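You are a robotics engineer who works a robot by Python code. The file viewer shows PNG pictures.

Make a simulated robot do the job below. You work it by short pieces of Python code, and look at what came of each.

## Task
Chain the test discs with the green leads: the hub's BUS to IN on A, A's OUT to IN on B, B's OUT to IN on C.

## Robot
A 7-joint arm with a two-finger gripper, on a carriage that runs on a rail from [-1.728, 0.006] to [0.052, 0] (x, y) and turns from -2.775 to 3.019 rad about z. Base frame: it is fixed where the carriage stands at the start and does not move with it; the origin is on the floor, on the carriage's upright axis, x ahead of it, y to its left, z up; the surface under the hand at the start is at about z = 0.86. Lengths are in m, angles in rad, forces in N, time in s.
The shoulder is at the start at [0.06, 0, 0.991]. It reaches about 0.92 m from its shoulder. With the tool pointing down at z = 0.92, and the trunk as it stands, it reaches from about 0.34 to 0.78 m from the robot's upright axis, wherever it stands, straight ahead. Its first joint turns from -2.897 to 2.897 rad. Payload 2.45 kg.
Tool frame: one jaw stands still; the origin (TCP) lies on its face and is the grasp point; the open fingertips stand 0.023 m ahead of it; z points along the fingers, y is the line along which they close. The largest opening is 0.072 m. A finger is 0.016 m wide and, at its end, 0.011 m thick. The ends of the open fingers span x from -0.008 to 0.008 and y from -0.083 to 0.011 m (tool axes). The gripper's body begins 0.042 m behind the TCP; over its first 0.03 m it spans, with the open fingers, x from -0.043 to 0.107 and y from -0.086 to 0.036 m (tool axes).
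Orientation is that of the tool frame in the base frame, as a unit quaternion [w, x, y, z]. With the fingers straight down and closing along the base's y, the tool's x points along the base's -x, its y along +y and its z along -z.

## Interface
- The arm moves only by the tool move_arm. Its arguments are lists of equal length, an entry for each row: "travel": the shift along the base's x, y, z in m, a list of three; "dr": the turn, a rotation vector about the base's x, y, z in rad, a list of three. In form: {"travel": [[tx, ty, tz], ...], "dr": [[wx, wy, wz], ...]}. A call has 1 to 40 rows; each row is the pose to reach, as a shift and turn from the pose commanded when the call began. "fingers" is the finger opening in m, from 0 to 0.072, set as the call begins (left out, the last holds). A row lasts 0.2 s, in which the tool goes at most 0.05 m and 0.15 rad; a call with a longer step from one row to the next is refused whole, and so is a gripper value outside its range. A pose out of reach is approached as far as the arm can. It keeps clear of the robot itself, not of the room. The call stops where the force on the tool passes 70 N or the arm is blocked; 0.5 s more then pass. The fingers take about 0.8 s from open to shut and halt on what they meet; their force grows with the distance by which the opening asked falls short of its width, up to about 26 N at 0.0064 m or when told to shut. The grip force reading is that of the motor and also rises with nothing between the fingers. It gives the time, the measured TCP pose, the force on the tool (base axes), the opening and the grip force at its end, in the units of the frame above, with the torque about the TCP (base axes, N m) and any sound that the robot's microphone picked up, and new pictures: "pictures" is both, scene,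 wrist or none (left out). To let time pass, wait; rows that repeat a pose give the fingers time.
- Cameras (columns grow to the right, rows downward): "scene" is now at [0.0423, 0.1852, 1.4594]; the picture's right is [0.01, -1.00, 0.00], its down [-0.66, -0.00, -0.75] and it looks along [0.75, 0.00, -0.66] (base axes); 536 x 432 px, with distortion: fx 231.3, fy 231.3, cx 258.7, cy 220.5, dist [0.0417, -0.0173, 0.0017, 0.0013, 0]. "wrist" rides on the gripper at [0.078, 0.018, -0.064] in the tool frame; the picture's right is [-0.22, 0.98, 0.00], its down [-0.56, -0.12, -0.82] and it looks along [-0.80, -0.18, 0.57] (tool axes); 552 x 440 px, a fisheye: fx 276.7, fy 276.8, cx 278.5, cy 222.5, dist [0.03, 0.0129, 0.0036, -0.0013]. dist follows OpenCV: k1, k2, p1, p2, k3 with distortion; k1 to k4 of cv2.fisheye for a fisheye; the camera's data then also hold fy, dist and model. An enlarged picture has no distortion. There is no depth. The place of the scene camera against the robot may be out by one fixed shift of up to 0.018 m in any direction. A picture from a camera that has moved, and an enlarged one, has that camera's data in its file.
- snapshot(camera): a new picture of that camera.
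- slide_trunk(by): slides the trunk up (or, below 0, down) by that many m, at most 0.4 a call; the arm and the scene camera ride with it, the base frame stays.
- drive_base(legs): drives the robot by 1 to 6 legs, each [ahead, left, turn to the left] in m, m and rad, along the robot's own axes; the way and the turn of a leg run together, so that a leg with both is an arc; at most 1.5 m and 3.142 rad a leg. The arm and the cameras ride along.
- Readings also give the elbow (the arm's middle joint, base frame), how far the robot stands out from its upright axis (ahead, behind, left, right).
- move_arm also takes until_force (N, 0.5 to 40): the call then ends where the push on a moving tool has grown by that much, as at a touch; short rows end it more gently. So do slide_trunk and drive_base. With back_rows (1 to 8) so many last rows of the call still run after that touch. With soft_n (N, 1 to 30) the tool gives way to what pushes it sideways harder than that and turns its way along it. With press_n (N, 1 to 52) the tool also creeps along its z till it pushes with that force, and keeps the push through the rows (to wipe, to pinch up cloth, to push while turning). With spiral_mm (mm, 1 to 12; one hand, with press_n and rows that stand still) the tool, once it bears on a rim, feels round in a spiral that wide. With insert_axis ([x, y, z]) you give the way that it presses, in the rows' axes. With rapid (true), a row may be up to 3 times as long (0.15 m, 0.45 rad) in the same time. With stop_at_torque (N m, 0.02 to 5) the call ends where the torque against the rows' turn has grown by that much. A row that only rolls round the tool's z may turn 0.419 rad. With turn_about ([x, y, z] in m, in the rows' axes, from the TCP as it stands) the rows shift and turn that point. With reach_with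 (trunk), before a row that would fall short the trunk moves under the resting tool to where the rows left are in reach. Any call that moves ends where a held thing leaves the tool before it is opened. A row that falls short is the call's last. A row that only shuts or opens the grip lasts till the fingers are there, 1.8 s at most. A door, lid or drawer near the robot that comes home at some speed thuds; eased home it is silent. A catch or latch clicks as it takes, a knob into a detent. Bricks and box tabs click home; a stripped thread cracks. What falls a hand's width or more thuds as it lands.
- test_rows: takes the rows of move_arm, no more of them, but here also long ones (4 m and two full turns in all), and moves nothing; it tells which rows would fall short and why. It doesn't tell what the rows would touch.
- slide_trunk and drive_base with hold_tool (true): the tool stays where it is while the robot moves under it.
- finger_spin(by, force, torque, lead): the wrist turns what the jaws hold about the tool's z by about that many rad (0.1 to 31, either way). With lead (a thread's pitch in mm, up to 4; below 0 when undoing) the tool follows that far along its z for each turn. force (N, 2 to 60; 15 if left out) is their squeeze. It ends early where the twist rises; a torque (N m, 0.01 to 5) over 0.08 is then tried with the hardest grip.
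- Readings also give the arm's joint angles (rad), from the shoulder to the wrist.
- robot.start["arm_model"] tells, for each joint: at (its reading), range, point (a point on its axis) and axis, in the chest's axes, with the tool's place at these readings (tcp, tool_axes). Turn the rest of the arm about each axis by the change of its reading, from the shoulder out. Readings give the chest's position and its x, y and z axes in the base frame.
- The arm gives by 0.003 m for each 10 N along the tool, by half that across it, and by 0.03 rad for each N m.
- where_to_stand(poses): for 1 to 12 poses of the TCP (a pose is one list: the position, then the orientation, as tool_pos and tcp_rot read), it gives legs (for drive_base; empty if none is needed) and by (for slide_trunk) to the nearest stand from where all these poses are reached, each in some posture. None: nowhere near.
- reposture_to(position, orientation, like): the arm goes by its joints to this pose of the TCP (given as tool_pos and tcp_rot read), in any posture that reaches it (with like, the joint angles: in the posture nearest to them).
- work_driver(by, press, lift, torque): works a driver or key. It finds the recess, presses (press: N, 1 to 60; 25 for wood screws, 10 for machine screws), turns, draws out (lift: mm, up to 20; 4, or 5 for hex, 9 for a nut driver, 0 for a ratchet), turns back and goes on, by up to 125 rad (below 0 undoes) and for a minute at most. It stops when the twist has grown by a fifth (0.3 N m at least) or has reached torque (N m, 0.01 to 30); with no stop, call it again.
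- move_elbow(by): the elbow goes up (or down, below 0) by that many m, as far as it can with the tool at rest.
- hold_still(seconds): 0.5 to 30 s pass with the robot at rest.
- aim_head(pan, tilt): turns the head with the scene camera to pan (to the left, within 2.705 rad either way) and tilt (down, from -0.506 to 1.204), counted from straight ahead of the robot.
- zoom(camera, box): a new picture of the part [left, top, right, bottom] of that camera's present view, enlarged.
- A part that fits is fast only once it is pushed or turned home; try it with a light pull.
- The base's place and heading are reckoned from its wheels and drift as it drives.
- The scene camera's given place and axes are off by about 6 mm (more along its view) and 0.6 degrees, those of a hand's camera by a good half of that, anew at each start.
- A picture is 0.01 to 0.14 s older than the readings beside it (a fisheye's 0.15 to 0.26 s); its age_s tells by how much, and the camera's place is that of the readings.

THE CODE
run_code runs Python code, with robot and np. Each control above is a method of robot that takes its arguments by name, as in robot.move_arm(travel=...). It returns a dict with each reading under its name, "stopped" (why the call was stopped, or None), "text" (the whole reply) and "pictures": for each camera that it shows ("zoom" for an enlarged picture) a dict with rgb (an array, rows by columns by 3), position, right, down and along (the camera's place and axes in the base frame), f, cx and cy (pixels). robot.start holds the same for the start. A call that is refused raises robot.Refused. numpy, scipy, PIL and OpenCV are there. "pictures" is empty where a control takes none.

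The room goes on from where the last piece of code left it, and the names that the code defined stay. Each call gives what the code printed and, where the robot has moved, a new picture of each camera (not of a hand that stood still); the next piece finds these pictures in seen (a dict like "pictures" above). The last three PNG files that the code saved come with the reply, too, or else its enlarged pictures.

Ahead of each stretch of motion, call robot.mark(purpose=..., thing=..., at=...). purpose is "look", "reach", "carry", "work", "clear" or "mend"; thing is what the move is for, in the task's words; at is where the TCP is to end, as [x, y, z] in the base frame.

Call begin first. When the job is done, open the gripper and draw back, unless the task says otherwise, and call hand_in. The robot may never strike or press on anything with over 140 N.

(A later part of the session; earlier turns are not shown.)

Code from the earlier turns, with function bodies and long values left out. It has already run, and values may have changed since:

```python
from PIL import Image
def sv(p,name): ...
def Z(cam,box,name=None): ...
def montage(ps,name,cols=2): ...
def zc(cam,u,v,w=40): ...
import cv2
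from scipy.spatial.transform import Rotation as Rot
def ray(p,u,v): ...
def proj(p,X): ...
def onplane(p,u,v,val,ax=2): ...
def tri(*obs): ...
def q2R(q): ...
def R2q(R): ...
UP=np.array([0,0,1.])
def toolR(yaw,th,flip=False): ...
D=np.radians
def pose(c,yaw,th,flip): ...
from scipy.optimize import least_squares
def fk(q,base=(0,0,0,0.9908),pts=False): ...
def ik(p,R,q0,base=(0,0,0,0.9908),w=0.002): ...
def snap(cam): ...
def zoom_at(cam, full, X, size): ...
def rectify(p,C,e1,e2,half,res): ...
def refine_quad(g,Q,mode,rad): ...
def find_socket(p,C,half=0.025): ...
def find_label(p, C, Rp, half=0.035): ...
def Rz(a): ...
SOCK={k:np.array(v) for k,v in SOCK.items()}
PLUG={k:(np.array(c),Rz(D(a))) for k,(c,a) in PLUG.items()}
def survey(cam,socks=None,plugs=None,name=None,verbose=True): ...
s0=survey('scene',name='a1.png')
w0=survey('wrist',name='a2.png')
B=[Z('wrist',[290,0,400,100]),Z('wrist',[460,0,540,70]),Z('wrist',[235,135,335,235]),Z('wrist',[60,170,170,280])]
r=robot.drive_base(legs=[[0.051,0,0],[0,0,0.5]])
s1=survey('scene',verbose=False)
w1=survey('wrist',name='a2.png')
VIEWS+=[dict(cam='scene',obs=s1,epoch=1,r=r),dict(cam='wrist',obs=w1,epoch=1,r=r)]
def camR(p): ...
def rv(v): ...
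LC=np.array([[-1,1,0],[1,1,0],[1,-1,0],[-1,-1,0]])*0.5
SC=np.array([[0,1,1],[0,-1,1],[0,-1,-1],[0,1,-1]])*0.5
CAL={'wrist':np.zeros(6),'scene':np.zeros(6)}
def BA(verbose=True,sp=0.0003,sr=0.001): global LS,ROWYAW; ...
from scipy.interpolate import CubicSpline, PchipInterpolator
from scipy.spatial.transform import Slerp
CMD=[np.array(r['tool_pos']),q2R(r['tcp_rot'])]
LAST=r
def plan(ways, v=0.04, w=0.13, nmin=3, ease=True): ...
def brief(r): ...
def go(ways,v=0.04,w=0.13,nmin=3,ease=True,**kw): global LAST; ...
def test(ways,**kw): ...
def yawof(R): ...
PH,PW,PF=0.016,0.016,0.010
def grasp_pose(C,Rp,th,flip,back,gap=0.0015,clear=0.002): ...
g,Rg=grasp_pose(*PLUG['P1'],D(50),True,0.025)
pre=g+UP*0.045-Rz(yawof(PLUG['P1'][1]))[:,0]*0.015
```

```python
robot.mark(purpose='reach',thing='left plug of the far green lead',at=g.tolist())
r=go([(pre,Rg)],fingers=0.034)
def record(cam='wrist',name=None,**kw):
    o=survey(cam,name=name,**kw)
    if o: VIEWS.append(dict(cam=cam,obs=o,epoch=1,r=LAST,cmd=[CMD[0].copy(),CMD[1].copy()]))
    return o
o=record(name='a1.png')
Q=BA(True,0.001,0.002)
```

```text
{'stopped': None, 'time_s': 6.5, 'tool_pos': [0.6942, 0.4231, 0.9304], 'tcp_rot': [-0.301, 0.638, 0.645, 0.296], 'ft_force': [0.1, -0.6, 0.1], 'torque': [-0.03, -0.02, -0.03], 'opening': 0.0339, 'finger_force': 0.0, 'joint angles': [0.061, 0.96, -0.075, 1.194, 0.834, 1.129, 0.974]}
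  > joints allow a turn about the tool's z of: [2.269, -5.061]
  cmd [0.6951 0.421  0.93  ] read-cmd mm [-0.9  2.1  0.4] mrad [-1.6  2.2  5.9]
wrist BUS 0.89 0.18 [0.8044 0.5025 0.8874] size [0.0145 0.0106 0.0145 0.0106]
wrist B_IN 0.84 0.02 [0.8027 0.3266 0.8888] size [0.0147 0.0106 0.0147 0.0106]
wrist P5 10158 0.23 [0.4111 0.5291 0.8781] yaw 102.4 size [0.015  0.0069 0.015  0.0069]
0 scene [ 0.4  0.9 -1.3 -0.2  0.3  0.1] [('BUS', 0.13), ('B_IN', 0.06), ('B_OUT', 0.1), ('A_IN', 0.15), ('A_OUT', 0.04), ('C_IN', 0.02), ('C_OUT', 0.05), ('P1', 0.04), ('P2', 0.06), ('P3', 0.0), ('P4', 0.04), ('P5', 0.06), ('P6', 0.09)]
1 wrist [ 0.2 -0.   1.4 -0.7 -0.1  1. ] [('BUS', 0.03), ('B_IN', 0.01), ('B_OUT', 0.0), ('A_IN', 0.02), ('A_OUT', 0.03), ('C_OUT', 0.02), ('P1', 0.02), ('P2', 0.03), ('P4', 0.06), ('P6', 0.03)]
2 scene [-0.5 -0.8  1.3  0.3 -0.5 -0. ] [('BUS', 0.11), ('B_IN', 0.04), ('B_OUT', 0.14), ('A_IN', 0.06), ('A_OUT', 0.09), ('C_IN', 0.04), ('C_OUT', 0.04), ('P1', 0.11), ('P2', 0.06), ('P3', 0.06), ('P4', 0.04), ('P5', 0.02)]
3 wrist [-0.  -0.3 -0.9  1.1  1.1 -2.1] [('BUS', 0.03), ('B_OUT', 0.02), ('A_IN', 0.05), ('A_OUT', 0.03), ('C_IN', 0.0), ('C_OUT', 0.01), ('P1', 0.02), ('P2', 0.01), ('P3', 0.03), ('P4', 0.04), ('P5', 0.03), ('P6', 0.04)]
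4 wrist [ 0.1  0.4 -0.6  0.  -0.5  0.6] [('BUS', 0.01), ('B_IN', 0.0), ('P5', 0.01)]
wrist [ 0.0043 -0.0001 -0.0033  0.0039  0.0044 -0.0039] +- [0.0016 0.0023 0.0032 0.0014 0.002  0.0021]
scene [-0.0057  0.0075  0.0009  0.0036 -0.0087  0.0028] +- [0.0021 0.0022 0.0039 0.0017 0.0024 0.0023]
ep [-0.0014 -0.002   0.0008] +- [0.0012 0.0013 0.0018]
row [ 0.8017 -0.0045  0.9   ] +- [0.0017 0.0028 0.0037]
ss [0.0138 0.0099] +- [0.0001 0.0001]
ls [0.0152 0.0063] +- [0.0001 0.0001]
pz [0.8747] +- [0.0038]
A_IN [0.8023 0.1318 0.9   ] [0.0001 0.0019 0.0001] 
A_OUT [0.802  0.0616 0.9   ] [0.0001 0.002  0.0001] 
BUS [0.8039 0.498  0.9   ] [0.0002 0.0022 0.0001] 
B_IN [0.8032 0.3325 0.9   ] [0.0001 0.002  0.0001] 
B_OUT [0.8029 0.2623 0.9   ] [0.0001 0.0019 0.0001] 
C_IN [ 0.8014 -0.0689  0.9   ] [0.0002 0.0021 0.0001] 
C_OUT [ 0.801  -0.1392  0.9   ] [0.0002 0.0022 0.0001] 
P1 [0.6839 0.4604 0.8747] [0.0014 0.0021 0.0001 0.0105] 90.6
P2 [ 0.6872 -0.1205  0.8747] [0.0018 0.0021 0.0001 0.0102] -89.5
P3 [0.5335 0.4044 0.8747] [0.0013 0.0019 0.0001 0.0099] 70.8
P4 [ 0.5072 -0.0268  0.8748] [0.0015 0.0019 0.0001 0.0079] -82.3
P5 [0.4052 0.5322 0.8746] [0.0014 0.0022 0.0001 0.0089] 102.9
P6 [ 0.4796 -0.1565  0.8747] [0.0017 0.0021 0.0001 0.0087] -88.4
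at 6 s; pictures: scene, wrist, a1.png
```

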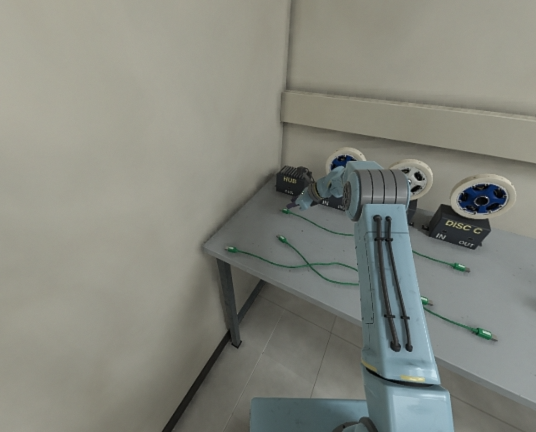

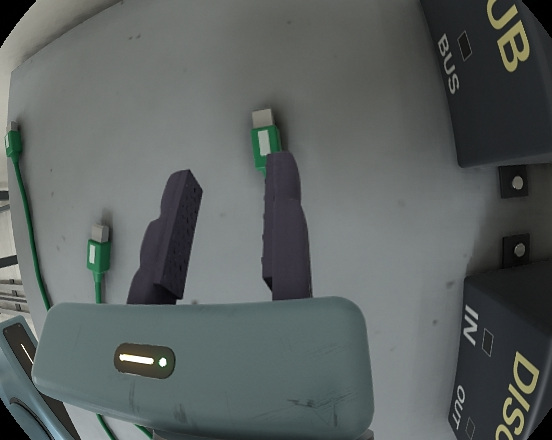

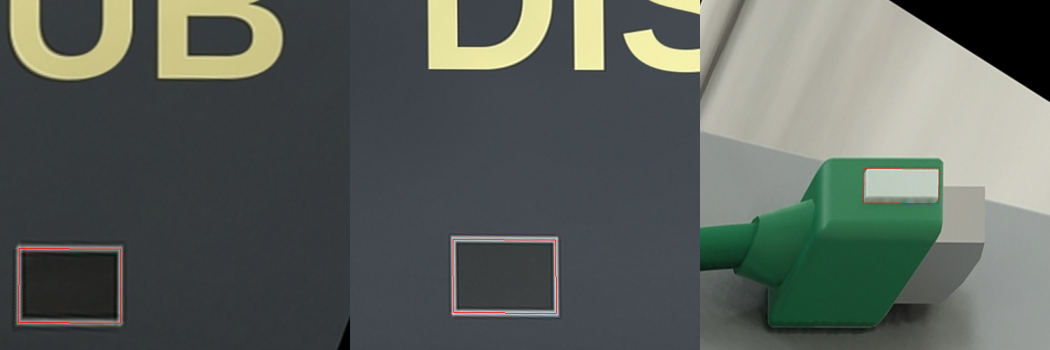

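```python
def cal(p,cam='wrist',extra=0):
    c=CAL[cam]+extra; R=camR(p); q=dict(p); q['position']=p['position']+R@c[:3]; R=R@rv(c[3:]); q['right'],q['down'],q['along']=R.T; return q
F=[Z('wrist',[220,95,320,195]),Z('wrist',[150,155,230,235]),Z('wrist',[65,215,135,285]),Z('wrist',[415,10,552,180])]
montage(F,'a1.png',2)
for k,p in (('P1',F[0]),('P3',F[2])):
    uv,sc,e,im=find_label(cal(p),*PLUG[k]); print(k,sc,e,uv); Image.fromarray(im).save('a2.png' if k=='P1' else 'a3.png')
```

```text
P1 0 9 None
P3 9607.0 2.215138837759414 [[219.1417 336.5361]
 [230.9073 228.7423]
 [270.0018 239.5648]
 [260.961  348.6111]]
at 6 s; pictures: a1.png, a2.png, a3.png
```

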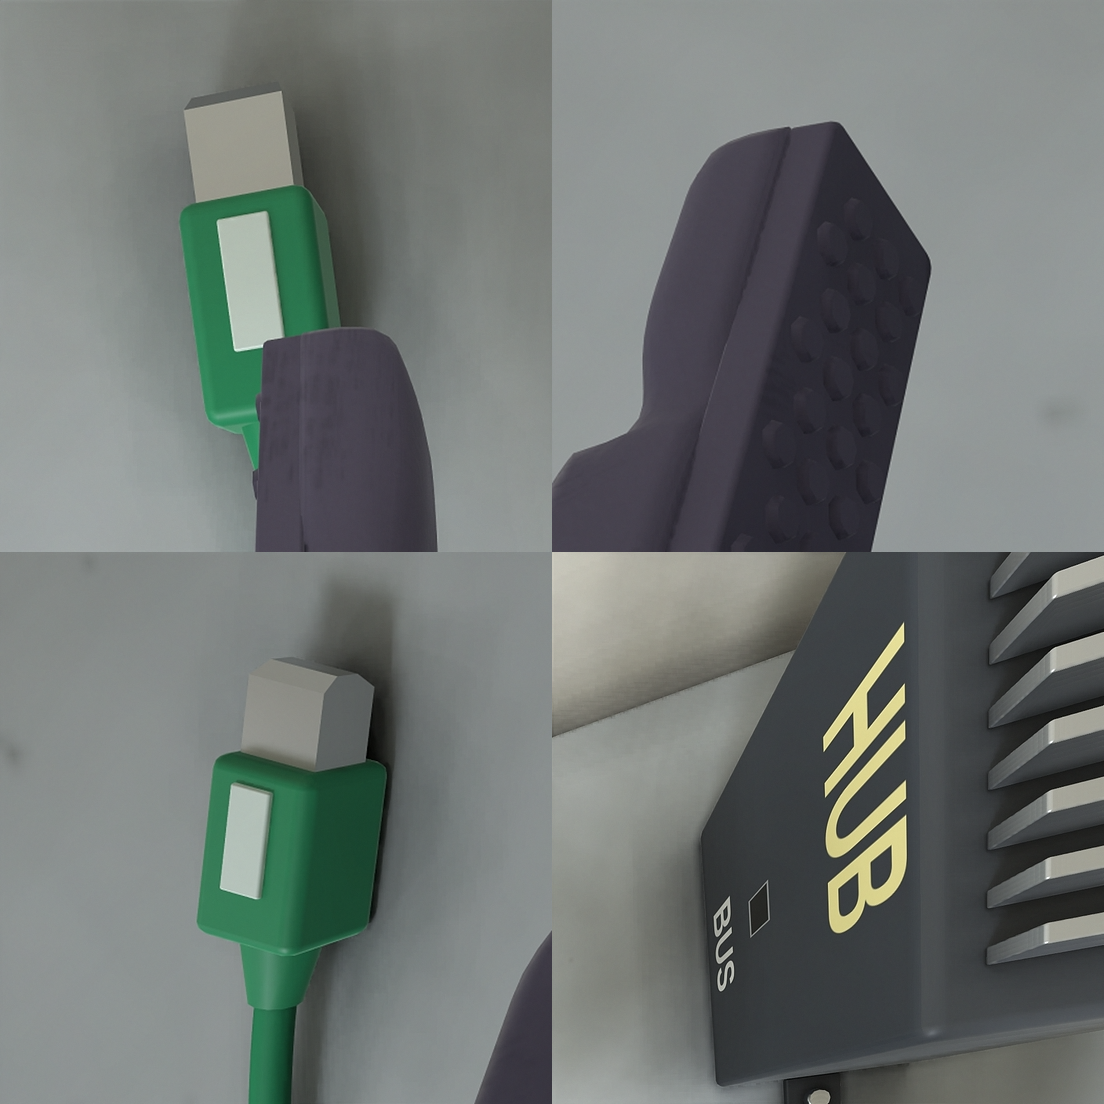

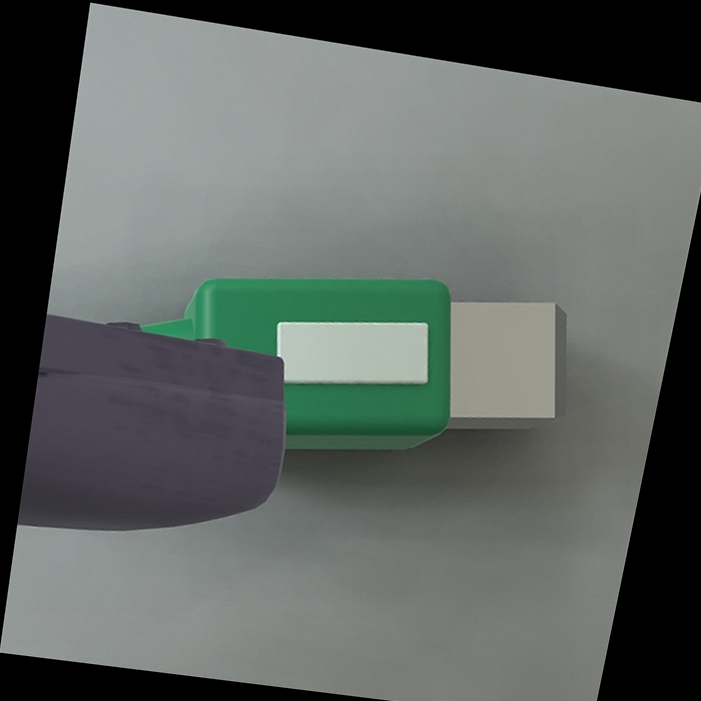

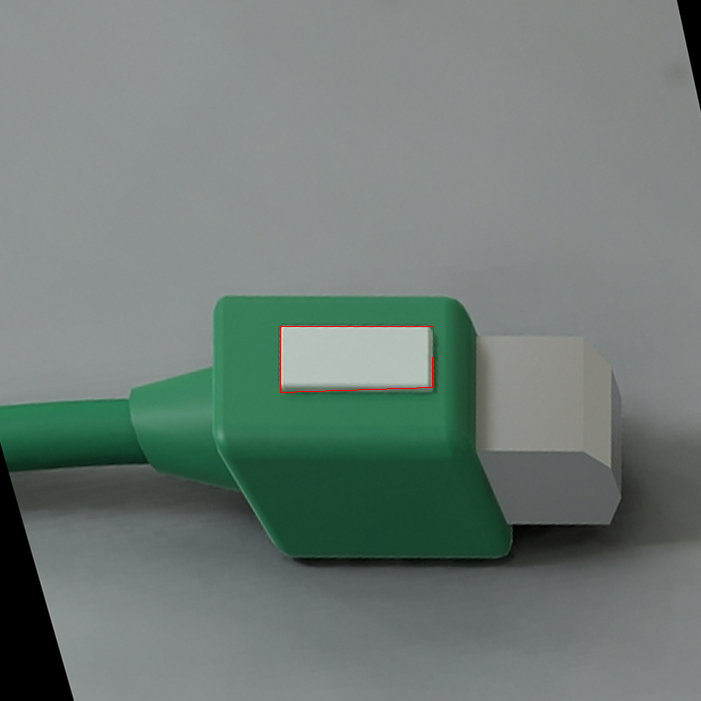

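```python
def inframe(p,t,R):
    q=dict(p); q['position']=R.T@(p['position']-t)
    for k in ('right','down','along'): q[k]=R.T@p[k]
    return q
def rd(r): return np.array(r['tool_pos']),q2R(r['tcp_rot'])
for V in VIEWS:
    if V['cam']=='wrist':
        q=inframe(V['obs'][0][1],*rd(V['r'])); print(q['position'],q['right'],q['along'])
a=inframe(cal(B[3]),*rd(robot.start)); b=inframe(cal(F[1]),*rd(LAST)); print('cal cam in tool',b['position'])
for k in('position','right','down','along'): a[k]=b[k].copy()
a['position']=a['position']+[0,0.0719,0]; b['position']=b['position']+[0,0.0339,0]
print(tri((a,356,116),(b,285,119)),tri((a,432,187),(b,381,265)))
c=inframe(cal(F[0]),*rd(LAST)); print('fixed',onplane(c,263.5,340,0.008,0),onplane(c,256,545,0.008,0),onplane(c,252,484,0.006,0))
def rtri(obs):
    A=np.zeros((3,3));b=np.zeros(3)
    for p,k,u,v,off in obs:
        o=inframe(cal(p),*PLUG[k])['position']-off; X=np.array([(u-350)*1e-4,-(v-350)*1e-4,0])-off; d=X-o; d/=np.linalg.norm(d); M=np.eye(3)-np.outer(d,d); A+=M; b+=M@o
    return np.linalg.solve(A,b)
o1=np.array([0.00025,-0.0003,0]); o3=np.array([0.0004,-0.0006,0])
for n,(p1,p3) in {'nose TL':((556,302),(585,336)),'nose TR':((556,417),(585,452)),'nose BR':((555,429),(611,524)),'tip TR':((567,408),(611,470)),'body BR':((300,449),(400,558))}.items():
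    print(n,rtri([(F[0],'P1',*p1,o1),(F[2],'P3',*p3,o3)]))
q=cal(F[3]); print('hub bottom',onplane(q,701-552,838-552,SOCK['BUS'][0],0),onplane(q,716-552,1082-552,SOCK['BUS'][0],0),onplane(q,759-552,909-552,SOCK['BUS'][0],0))
q=inframe(cal(F[2]),*PLUG['P3']); print('P3 side bottom',onplane(q,378,850-552,-0.008-0.0006,1),q['position'])
```

```text
[ 0.0788  0.019  -0.0653] [-0.2186  0.9758  0.0008] [-0.7982 -0.1793  0.575 ]
[ 0.0781  0.0197 -0.0635] [-0.2184  0.9759 -0.002 ] [-0.7996 -0.1779  0.5735]
[ 0.078   0.0155 -0.0629] [-0.2178  0.9761 -0.0008] [-0.7995 -0.178   0.5737]
cal cam in tool [ 0.0798  0.0203 -0.0648]
(array([ 0.0073, -0.0023,  0.0231]), [0.0001, 0.0001]) (array([-0.0083, -0.0024,  0.0234]), [0.0004, 0.0004])
fixed [ 0.008  -0.0002  0.0222] [ 0.008  -0.0002  0.0004] [ 0.006  -0.0012  0.0085]
nose TL [ 0.0217  0.006  -0.0038]
nose TR [ 0.0217 -0.0058 -0.0039]
nose BR [ 0.023  -0.0068 -0.0098]
tip TR [ 0.0236 -0.0047 -0.0067]
body BR [-0.0023 -0.0076 -0.0142]
hub bottom [0.8039 0.5578 0.8642] [0.8039 0.4362 0.8629] [0.8039 0.4986 0.8996]
P3 side bottom [-0.002  -0.0086 -0.0135] [ 0.0792 -0.1643  0.1584]
at 6 s; pictures: none, as the robot has not moved
```

```python
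TC=np.array([0.0803,0.0215,-0.0650]); TCN=np.array([0.078,0.018,-0.064])
RCN=Rot.from_matrix([rd(V['r'])[1].T@camR(V['obs'][0][1]) for V in VIEWS if V['cam']=='wrist']).mean().as_matrix()
RC=RCN@rv(CAL['wrist'][3:])
PH=0.015
def intool(p):
    q=dict(p); q['position']=TC.copy(); q['right'],q['down'],q['along']=RC.T; return q
def incmd(p):
    # camera in the frame of the commanded position, with the measured orientation
    Rt=camR(p)@RCN.T; q=dict(p); q['position']=CMD[0]+Rt@TC; q['right'],q['down'],q['along']=(Rt@RC).T; return q
off=incmd(F[0])['position']-cal(F[0],extra=Q[4])['position']; print('cmd - world',off)
C1=PLUG['P1'][0]+PLUG['P1'][1]@o1
g,Rg=grasp_pose(C1+off,PLUG['P1'][1],D(50),True,0.0255)
print(g,CMD[0])
d1=PLUG['P1'][1][:,0]
robot.mark(purpose='reach',thing='left plug of the far green lead',at=g.tolist())
r=go([(g+UP*0.02-d1*0.006,Rg),(g,Rg)],v=0.015,until_force=6)
F=[Z('wrist',[150,70,330,250]),zc('scene',293,205,50)]
montage(F,'a1.png',2)
```

```text
cmd - world [ 0.0019 -0.0015 -0.0004]
[0.6958 0.4437 0.8821] [0.6951 0.421  0.93  ]
{'stopped': None, 'time_s': 9.1, 'tool_pos': [0.6939, 0.4451, 0.8845], 'tcp_rot': [-0.3, 0.637, 0.645, 0.296], 'ft_force': [0.8, 0.2, -0.7], 'torque': [-0.01, -0.04, -0.02], 'opening': 0.0339, 'finger_force': 0.0, 'joint angles': [0.042, 1.052, -0.056, 1.15, 0.885, 1.066, 0.956]}
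  > joints allow a turn about the tool's z of: [2.269, -5.061]
  cmd [0.6958 0.4437 0.8821] read-cmd mm [-1.9  1.4  2.4] mrad [-2.3  0.3  1.3]
at 9 s; pictures: scene, wrist, a1.png
```

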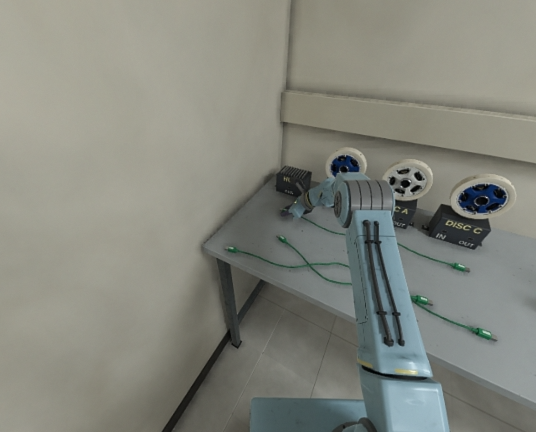

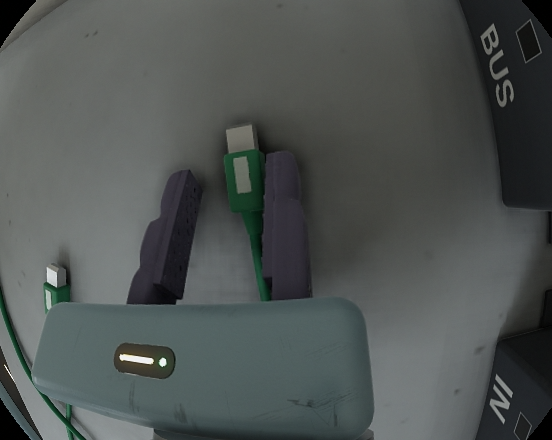

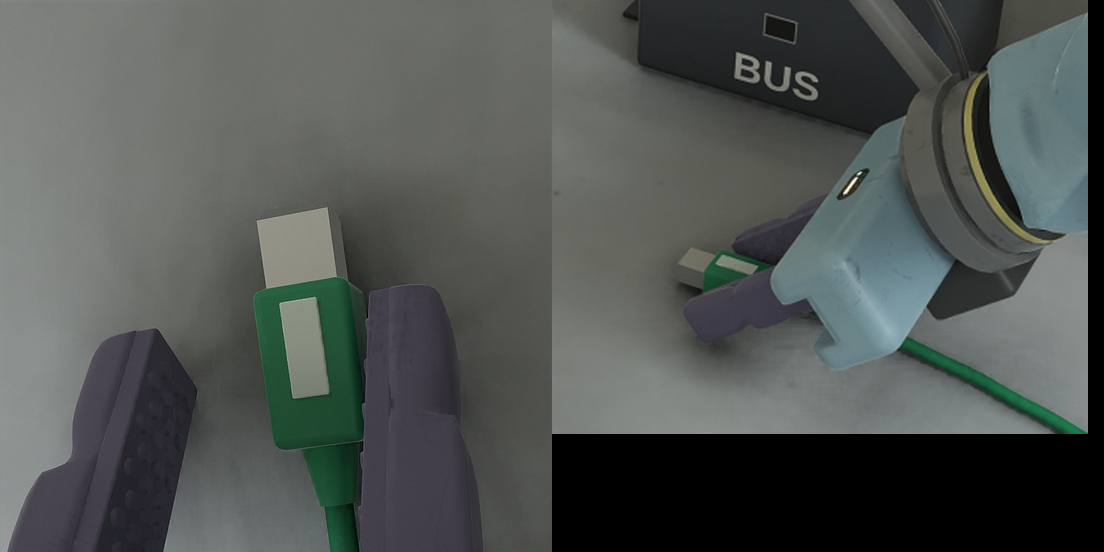

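```python
o=record(name='a1.png')
Q=BA(True,0.0014,0.002)
RC=RCN@rv(CAL['wrist'][3:])
def tool_world(i):
    q=cal(VIEWS[i]['obs'][0][1],extra=Q[i]); Rt=camR(q)@RC.T; return q['position']-Rt@TC,Rt
tw,Rw=tool_world(len(VIEWS)-1); print('tool world',tw,'cmd-world',CMD[0]-tw, 'label rel',PLUG['P1'][0]-tw,'in tool',Rw.T@(PLUG['P1'][0]-tw))
print('prev',VIEWS[4]['cmd'][0]-tool_world(4)[0], 'TC by BA',TCN+RCN@CAL['wrist'][:3])
print('finger low corner above table',tw[2]-0.023*np.cos(D(50))-0.008*np.sin(D(50))-(PLUG['P1'][0][2]-PH))
print(inframe(o[0][1],*rd(LAST))['position'])
```

```text
wrist BUS 0.89 0.02 [0.8039 0.4986 0.892 ] size [0.0145 0.0105 0.0145 0.0105]
wrist B_IN 0.83 0.04 [0.8032 0.3227 0.8923] size [0.0147 0.0106 0.0147 0.0106]
wrist P1 8845 0.28 [0.6793 0.458  0.8747] yaw 90.2 size [0.0148 0.006  0.0148 0.006 ]
0 scene [ 0.6  1.  -1.4 -0.1  0.1  0.1] [('BUS', 0.13), ('B_IN', 0.07), ('B_OUT', 0.1), ('A_IN', 0.15), ('A_OUT', 0.04), ('C_IN', 0.02), ('C_OUT', 0.05), ('P1', 0.03), ('P2', 0.06), ('P3', 0.0), ('P4', 0.04), ('P5', 0.06), ('P6', 0.08)]
1 wrist [ 0.2 -0.2  1.5 -1.   0.1  0.7] [('BUS', 0.02), ('B_IN', 0.01), ('B_OUT', 0.0), ('A_IN', 0.02), ('A_OUT', 0.03), ('C_OUT', 0.02), ('P1', 0.01), ('P2', 0.03), ('P4', 0.05), ('P6', 0.03)]
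2 scene [-0.7 -0.9  1.4  0.3 -0.4 -0. ] [('BUS', 0.09), ('B_IN', 0.04), ('B_OUT', 0.14), ('A_IN', 0.07), ('A_OUT', 0.09), ('C_IN', 0.04), ('C_OUT', 0.04), ('P1', 0.11), ('P2', 0.06), ('P3', 0.06), ('P4', 0.04), ('P5', 0.01)]
3 wrist [ 0.1 -0.4 -0.8  0.9  1.2 -2.4] [('BUS', 0.04), ('B_OUT', 0.02), ('A_IN', 0.05), ('A_OUT', 0.03), ('C_IN', 0.0), ('C_OUT', 0.01), ('P1', 0.01), ('P2', 0.01), ('P3', 0.03), ('P4', 0.04), ('P5', 0.03), ('P6', 0.04)]
4 wrist [ 0.2  1.4 -0.7 -0.1 -0.   0.5] [('BUS', 0.01), ('B_IN', 0.0), ('P5', 0.01)]
5 wrist [ 0.  -0.8 -0.3  0.6 -0.9  0.7] [('BUS', 0.01), ('B_IN', 0.01), ('P1', 0.01)]
wrist [ 0.0038 -0.0001 -0.0034  0.004   0.0041 -0.0034] +- [0.0017 0.0023 0.0032 0.0013 0.0019 0.0021]
scene [-0.0049  0.0075  0.0018  0.0037 -0.0084  0.003 ] +- [0.0023 0.0023 0.0041 0.0017 0.0024 0.0022]
ep [-0.0012 -0.0014  0.0007] +- [0.0013 0.0014 0.0018]
row [ 0.8008 -0.0049  0.9006] +- [0.0017 0.0027 0.0037]
ss [0.0137 0.0099] +- [0.0001 0.0001]
ls [0.0151 0.0063] +- [0.0001 0.0001]
pz [0.8753] +- [0.0038]
A_IN [0.8015 0.1314 0.9006] [0.0001 0.002  0.0001] 
A_OUT [0.8012 0.0614 0.9006] [0.0001 0.002  0.0001] 
BUS [0.8032 0.4969 0.9006] [0.0002 0.0022 0.0001] 
B_IN [0.8025 0.3317 0.9007] [0.0001 0.002  0.0001] 
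B_OUT [0.8021 0.2616 0.9006] [0.0001 0.0019 0.0001] 
C_IN [ 0.8005 -0.0688  0.9006] [0.0002 0.0022 0.0001] 
C_OUT [ 0.8001 -0.139   0.9006] [0.0002 0.0023 0.0001] 
P1 [0.6835 0.4594 0.8753] [0.0015 0.0021 0.0001 0.0075] 90.5
P2 [ 0.6865 -0.1203  0.8753] [0.0018 0.0022 0.0001 0.0102] -89.5
P3 [0.5334 0.4035 0.8753] [0.0014 0.0019 0.0001 0.0099] 70.8
P4 [ 0.507  -0.0267  0.8754] [0.0016 0.002  0.0001 0.0079] -82.3
P5 [0.4054 0.5311 0.8753] [0.0015 0.0022 0.0001 0.0089] 102.9
P6 [ 0.4794 -0.1562  0.8753] [0.0018 0.0022 0.0001 0.0087] -88.4
tool world [0.6942 0.4441 0.8827] cmd-world [ 0.0016 -0.0004 -0.0006] label rel [-0.0107  0.0153 -0.0074] in tool [ 0.0043 -0.0105  0.0166]
prev [ 0.0025 -0.0006 -0.0008] TC by BA [ 0.0799  0.0223 -0.0659]
finger low corner above table 0.0014837216461691671
[ 0.0756  0.0174 -0.0633]
at 9 s; pictures: a1.png
```

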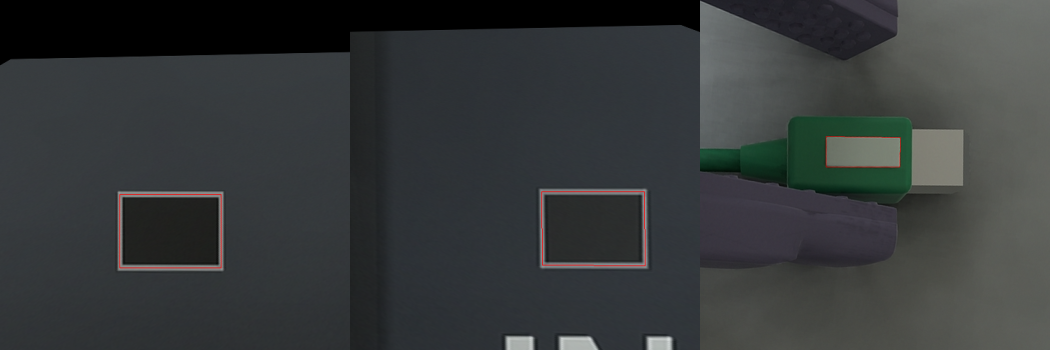

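```python
TIP=np.array([0.0235,0,-0.0078])
HOLD=[np.array([0.0043,-0.008,0.0166]),Rw.T@PLUG['P1'][1]]
OFF=CMD[0]-tw
def ins_pose(k,gap,off=None):
    Rs=Rz(ROWYAW); Rt=Rs@HOLD[1].T
    return SOCK[k]+(OFF if off is None else off)-Rs[:,0]*gap-Rt@(HOLD[0]+HOLD[1]@TIP),Rt
pi_,Ri=ins_pose('BUS',0.015); pf,_=ins_pose('BUS',-0.022); print(pi_,pf)
test([(CMD[0]+[0,0,0.04],Rg),(pi_,Ri),(pf,Ri)])
base=(0.0488,0.0,0.504,0.9916)
qn=np.array(LAST['joint angles']); print(fk(qn,base)[0])
for P_ in (pi_,pf):
    q,e=ik(P_,Ri,np.array([-0.2,1.19,0,0.75,2.45,-0.79,1.48]),base); print(q,e)
qa_,_=ik(CMD[0]+[0,0,0.05],Rg,qn,base); qb_,_=ik(pi_,Ri,np.array([-0.2,1.19,0,0.75,2.45,-0.79,1.48]),base)
for s in np.linspace(0,1,9):
    p_,R_=fk(qa_+s*(qb_-qa_),base); print(round(s,2),p_,R_[:,2],R_[:,1])
```

```text
[0.7508 0.4887 0.9153] [0.7878 0.4885 0.9153]
16 rows: every row is in reach
[0.6945 0.444  0.8827]
[-0.2549  1.1027 -0.0642  0.9253  2.4009 -0.7326  1.5825] 1.648392111698392e-05
[-0.1856  1.2221  0.0307  0.6573  2.4817 -0.8443  1.4337] 1.230601498739125e-05
0.0 [0.6958 0.4437 0.9321] [-0.0087  0.766  -0.6428] [0.9999 0.0113 0.    ]
0.12 [0.7225 0.4716 0.9393] [ 0.1775  0.7862 -0.592 ] [ 0.9834 -0.1647  0.0761]
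0.25 [0.747  0.4915 0.9473] [ 0.3569  0.7642 -0.5373] [ 0.9285 -0.3532  0.1143]
0.38 [0.7673 0.5033 0.9534] [ 0.519   0.6988 -0.4923] [ 0.835  -0.5377  0.117 ]
0.5 [0.7815 0.5077 0.9556] [ 0.6535  0.5945 -0.4684] [ 0.7055 -0.7027  0.0924]
0.62 [0.788  0.5063 0.9527] [ 0.7512  0.4605 -0.473 ] [ 0.5462 -0.8359  0.0536]
0.75 [0.7855 0.5012 0.9443] [ 0.8045  0.3085 -0.5076] [ 0.3666 -0.9302  0.0157]
0.88 [0.7731 0.4947 0.9313] [ 0.8092  0.1511 -0.5678] [ 0.1793 -0.9838 -0.0063]
1.0 [0.7508 0.4887 0.9153] [ 0.7649 -0.0007 -0.6441] [-0.0014 -1.     -0.0007]
at 9 s; pictures: scene, wrist
```

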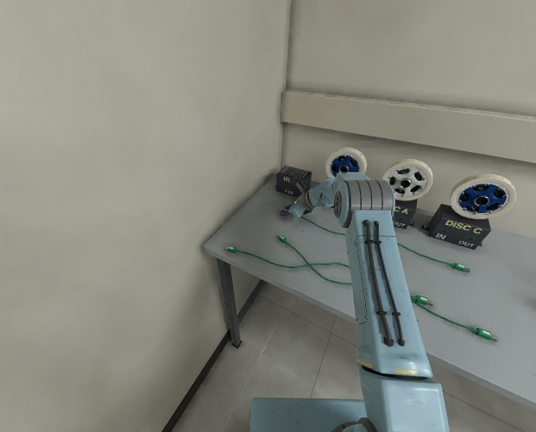

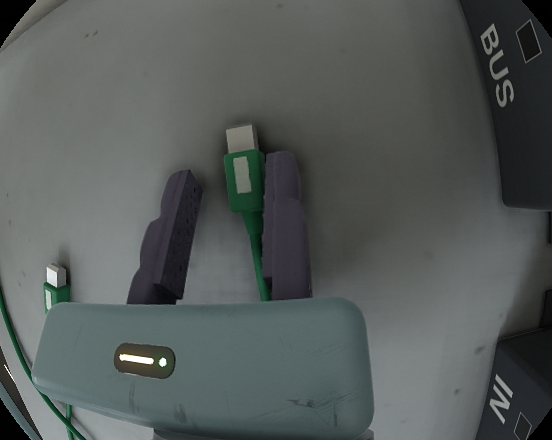

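```python
def sim(ways,q=None,**kw):
    rows=plan(ways,**kw); q=np.array(LAST['joint angles']) if q is None else q
    for t,d in zip(rows['travel'],rows['dr']):
        qn,e=ik(CMD[0]+t,rv(d)@CMD[1],q,base); print((CMD[0]+t).round(3),qn.round(2),'step',np.abs(qn-q).max().round(2),round(e,4),fk(qn,base,True)[3].round(2)); q=qn
    return q
def wristpath(Ps,qs,qe,Rend):
    out=[];n=len(Ps)-1
    for i,P_ in enumerate(Ps):
        q=qs+(qe-qs)*i/n
        def f(x):
            q[[0,1,3]]=x; return fk(q,base)[0]-P_
        s=least_squares(f,q[[0,1,3]].copy()); f(s.x); out.append((np.array(P_),fk(q,base)[1]))
    out[-1]=(np.array(Ps[-1]),Rend); return out
print('plain'); sim([(CMD[0]+[0,0,0.04],Rg),(pi_,Ri)])
p0=CMD[0]+[0,0.003,0.03]; pe=pi_-[0.003,0,0]
Ps=[p0+(pe-p0)*np.array([s**1.5,s,s])+UP*0.012*np.sin(np.pi*s) for s in np.linspace(0,1,9)]
qa_,_=ik(p0,Rg,qn,base); qb_,_=ik(pe,Ri,qb_,base)
WP=wristpath(Ps,qa_,qb_,Ri)
print('wrist-linear'); sim(WP); test(WP+[(pf,Ri)])
```

```text
plain
[0.696 0.444 0.911] [ 0.04  1.02 -0.07  1.14  0.85  1.1   0.99] step 0.04 0.0 [0.43 0.19 1.17]
[0.696 0.444 0.922] [ 0.02  0.98 -0.09  1.18  0.9   1.04  1.04] step 0.06 0.0 [0.42 0.19 1.19]
[0.697 0.444 0.922] [-0.    0.94 -0.1   1.26  1.02  0.91  1.08] step 0.13 0.0 [0.41 0.2  1.2 ]
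[0.698 0.446 0.922] [-0.03  0.92 -0.11  1.32  1.14  0.79  1.13] step 0.13 0.0 [0.4  0.2  1.21]
[0.7   0.447 0.922] [-0.06  0.9  -0.13  1.36  1.26  0.66  1.18] step 0.12 0.0 [0.39 0.21 1.21]
[0.703 0.449 0.922] [-0.1   0.89 -0.15  1.39  1.38  0.54  1.23] step 0.12 0.0 [0.38 0.22 1.22]
[0.706 0.452 0.922] [-0.14  0.88 -0.17  1.41  1.49  0.43  1.29] step 0.12 0.0 [0.38 0.23 1.22]
[0.71  0.456 0.921] [-0.18  0.89 -0.19  1.41  1.59  0.31  1.36] step 0.11 0.0 [0.37 0.24 1.22]
[0.715 0.459 0.921] [-0.22  0.9  -0.22  1.39  1.63  0.19  1.5 ] step 0.14 0.0 [0.36 0.25 1.22]
[0.72  0.464 0.92 ] [-0.12  0.9   0.01  1.35  1.8  -0.08  1.44] step 0.28 0.0001 [0.38 0.23 1.21]
[0.726 0.468 0.919] [-0.14  0.93  0.02  1.3   1.91 -0.23  1.49] step 0.15 0.0 [0.38 0.24 1.2 ]
[0.733 0.474 0.918] [-0.17  0.96  0.02  1.22  2.02 -0.37  1.54] step 0.15 0.0 [0.38 0.25 1.19]
[0.74  0.48  0.917] [-0.19  1.01  0.03  1.13  2.13 -0.53  1.58] step 0.16 0.0 [0.38 0.26 1.18]
[0.747 0.486 0.916] [-0.2   1.07  0.04  1.    2.24 -0.7   1.62] step 0.17 0.0 [0.38 0.27 1.15]
[0.751 0.489 0.915] [-0.21  1.1   0.05  0.93  2.29 -0.78  1.64] step 0.08 0.0 [0.39 0.28 1.14]
wrist-linear
[0.696 0.446 0.909] [ 0.03  1.02 -0.07  1.13  0.85  1.1   1.  ] step 0.04 0.0 [0.43 0.19 1.17]
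[0.697 0.45  0.916] [ 0.01  0.98 -0.08  1.2   0.96  0.98  1.04] step 0.12 0.0 [0.42 0.2  1.19]
[0.699 0.453 0.918] [-0.02  0.95 -0.09  1.27  1.1   0.83  1.09] step 0.14 0.0 [0.41 0.2  1.2 ]
[0.702 0.457 0.921] [-0.05  0.92 -0.11  1.32  1.23  0.69  1.13] step 0.14 0.0 [0.4  0.21 1.21]
[0.705 0.46  0.923] [-0.09  0.9  -0.12  1.36  1.36  0.56  1.18] step 0.14 0.0 [0.39 0.22 1.21]
[0.709 0.463 0.925] [-0.13  0.9  -0.14  1.37  1.49  0.42  1.23] step 0.13 0.0 [0.38 0.23 1.22]
[0.713 0.467 0.926] [-0.18  0.9  -0.17  1.38  1.6   0.29  1.29] step 0.13 0.0 [0.37 0.24 1.22]
[0.717 0.47  0.926] [-0.22  0.91 -0.2   1.36  1.67  0.16  1.41] step 0.13 0.0 [0.36 0.25 1.21]
[0.722 0.474 0.925] [-0.17  0.91 -0.06  1.33  1.8  -0.07  1.41] step 0.23 0.0001 [0.37 0.24 1.21]
[0.728 0.477 0.924] [-0.19  0.94 -0.04  1.27  1.92 -0.23  1.46] step 0.16 0.0 [0.37 0.25 1.2 ]
[0.733 0.48  0.922] [-0.21  0.97 -0.03  1.2   2.04 -0.38  1.51] step 0.15 0.0 [0.37 0.26 1.19]
[0.739 0.484 0.919] [-0.22  1.02 -0.02  1.11  2.16 -0.54  1.56] step 0.15 0.0 [0.38 0.27 1.17]
[0.745 0.487 0.917] [-0.23  1.07 -0.    1.    2.27 -0.69  1.61] step 0.15 0.0 [0.38 0.28 1.15]
[0.748 0.489 0.915] [-0.23  1.09  0.    0.94  2.32 -0.76  1.63] step 0.07 0.0 [0.38 0.28 1.14]
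15 rows: every row is in reach
at 9 s; pictures: scene, wrist
```

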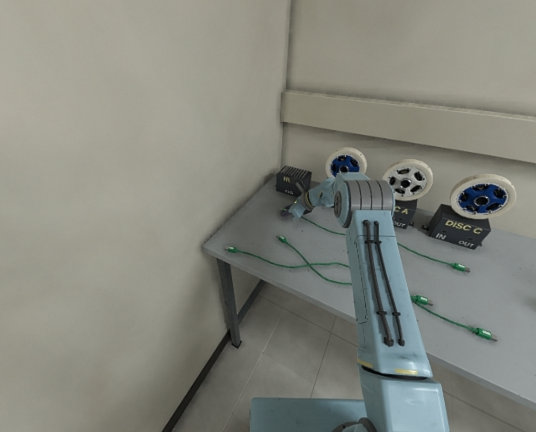

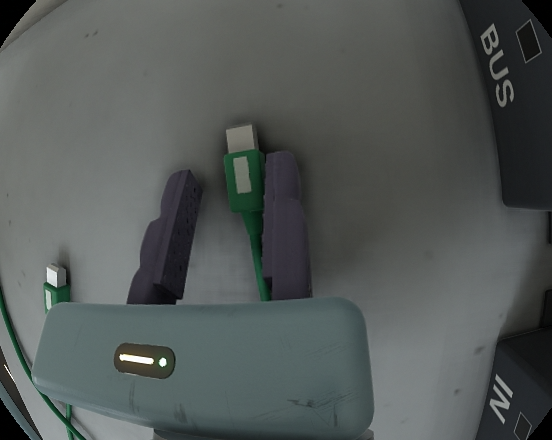

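```python
robot.mark(purpose='reach',thing='left plug of the far green lead',at=(CMD[0]-Rg[:,1]*0.0015).tolist())
r=go([(CMD[0]-Rg[:,1]*0.0015,Rg)],nmin=4,fingers=0.0)
def nv(x,y,z): return np.array([x,y,z])*1e-3
EDG={'lab_f':(nv(7.5,3,0.15),nv(7.5,-3,0.15)),'lab_b':(nv(-7.5,3,0.15),nv(-7.5,-3,0.15)),'lab_l':(nv(-7.5,3,0.15),nv(7.5,3,0.15)),'lab_r':(nv(-7.5,-3,0.15),nv(7.5,-3,0.15)),
 'nose_f':(nv(21.6,5.95,-3.8),nv(21.6,-5.95,-3.8)),'nose_l':(nv(11,5.95,-3.8),nv(21.6,5.95,-3.8)),'nose_r':(nv(11,-5.95,-3.8),nv(21.6,-5.95,-3.8)),
 'nose_br':(nv(11,-5.95,-11.8),nv(21.6,-5.95,-11.8)),'nose_bl':(nv(11,5.95,-11.8),nv(21.6,5.95,-11.8)),
 'nose_vr':(nv(21.6,-5.95,-3.8),nv(21.6,-5.95,-11.8)),'nose_vl':(nv(21.6,5.95,-3.8),nv(21.6,5.95,-11.8)),'nose_bf':(nv(21.6,5.95,-11.8),nv(21.6,-5.95,-11.8))}
def boxedges(x0,x1,y,z0,z1):
    V=[nv(x,s*y,z) for x in(x0,x1) for s in(-1,1) for z in(z0,z1)]
    return [(V[i],V[j]) for i in range(8) for j in range(i) if bin(i^j).count('1')==1]
BODY=boxedges(-15.9,9.8,7.9,-0.7,-14.9)
def draw(p,t,R,sc=2,im=None,col=(255,0,0),edges=None):
    if im is None: im=cv2.resize(p['rgb'],None,fx=sc,fy=sc,interpolation=cv2.INTER_CUBIC); im=(255*(im/255.)**0.7).astype(np.uint8)
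    for a,b in (list(EDG.values())+BODY if edges is None else edges):
        uv=(proj(p,t+np.array([a,b])@R.T)+.5)*sc-.5
        cv2.line(im,tuple(np.round(uv[0]*16).astype(int).tolist()),tuple(np.round(uv[1]*16).astype(int).tolist()),col,1,cv2.LINE_AA,4)
    return im
G1=Z('wrist',[190,115,300,225])
uv,_,e,_=find_label(intool(G1),*HOLD); 
def onpl(p,uv,C,n):
    o,d=ray(p,*uv); return o+d*((C-o)@n)/(d@n)
X=np.array([onpl(intool(G1),a,HOLD[0],HOLD[1][:,2]) for a in uv]); print(X.mean(0),(X-X.mean(0))@HOLD[1])
Image.fromarray(draw(intool(G1),X.mean(0),HOLD[1])).save('a1.png')
```

```text
{'stopped': None, 'time_s': 10.4, 'tool_pos': [0.6933, 0.4455, 0.8814], 'tcp_rot': [-0.3, 0.637, 0.645, 0.296], 'ft_force': [0.4, 0.9, 0.6], 'torque': [0.01, 0.0, 0.01], 'opening': 0.0149, 'finger_force': 25.8, 'joint angles': [0.04, 1.051, -0.054, 1.157, 0.888, 1.061, 0.953]}
  > joints allow a turn about the tool's z of: [2.269, -5.061]
  cmd [0.6943 0.4437 0.8821] read-cmd mm [-1.   1.8 -0.7] mrad [-2.3  0.3  1.3]
[ 0.0041 -0.0077  0.0163] [[-0.0076  0.003  -0.    ]
 [ 0.0076  0.0031  0.    ]
 [ 0.0076 -0.003   0.    ]
 [-0.0076 -0.0031 -0.    ]]
at 10 s; pictures: scene, wrist, a1.png
```

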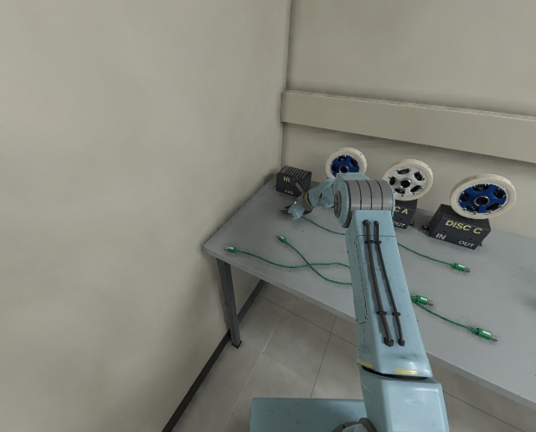

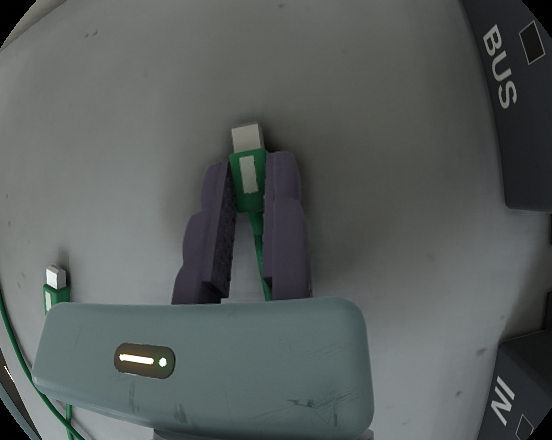

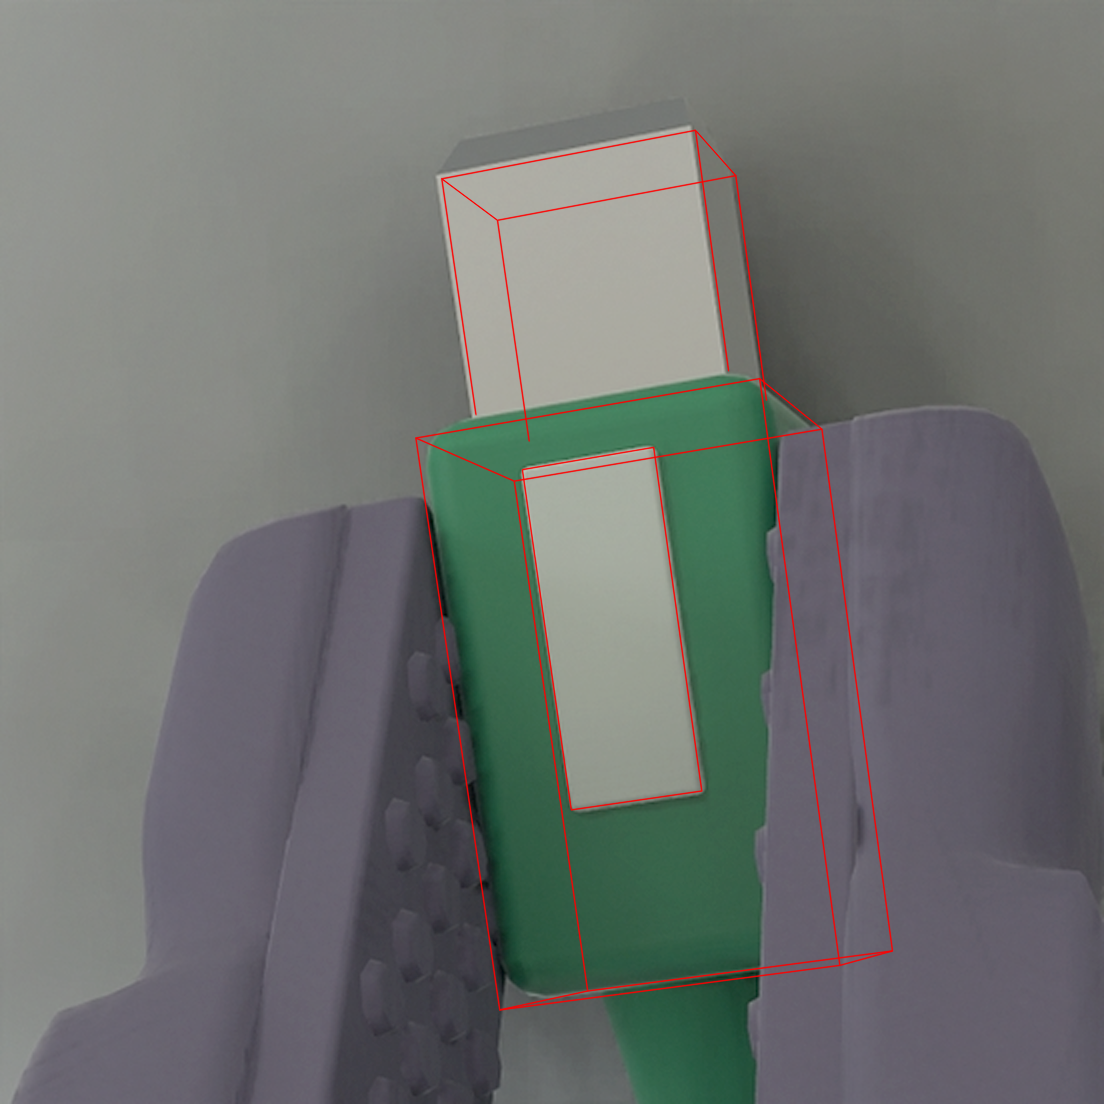

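```python
HOLD[0]=X.mean(0)
pi_,Ri=ins_pose('BUS',0.015)
robot.mark(purpose='carry',thing="green lead's plug to the hub's BUS",at=pi_.tolist())
r=go([(CMD[0]+[0.002,0.004,0.035],Rg),(pi_,Ri)])
G2=Z('wrist',[190,115,300,225])
montage([draw(intool(G2),*HOLD,sc=1),Z('wrist',[140,0,340,200]),zc('scene',292,195,50)],'a1.png',3)
```

```text
{'stopped': None, 'time_s': 14.4, 'tool_pos': [0.7477, 0.4884, 0.9138], 'tcp_rot': [-0.012, 0.906, 0.024, 0.422], 'ft_force': [1.3, -0.7, -0.2], 'torque': [-0.02, -0.02, 0.02], 'opening': 0.0149, 'finger_force': 26.1, 'joint angles': [-0.62, 1.693, -1.991, 0.983, 1.459, 1.154, 3.011]}
  > out of reach, approached as far as the arm can: row 15 (row 15: joint 7 at its end (1 is at the shoulder); short by 0.003 m and 0.052 rad)
  > joints allow a turn about the tool's z of: [0.0, -6.283]
  cmd [0.7512 0.489  0.9153] read-cmd mm [-3.5 -0.6 -1.5] mrad [ 0.8 -0.9 55.1]
at 15 s; pictures: scene, wrist, a1.png
```

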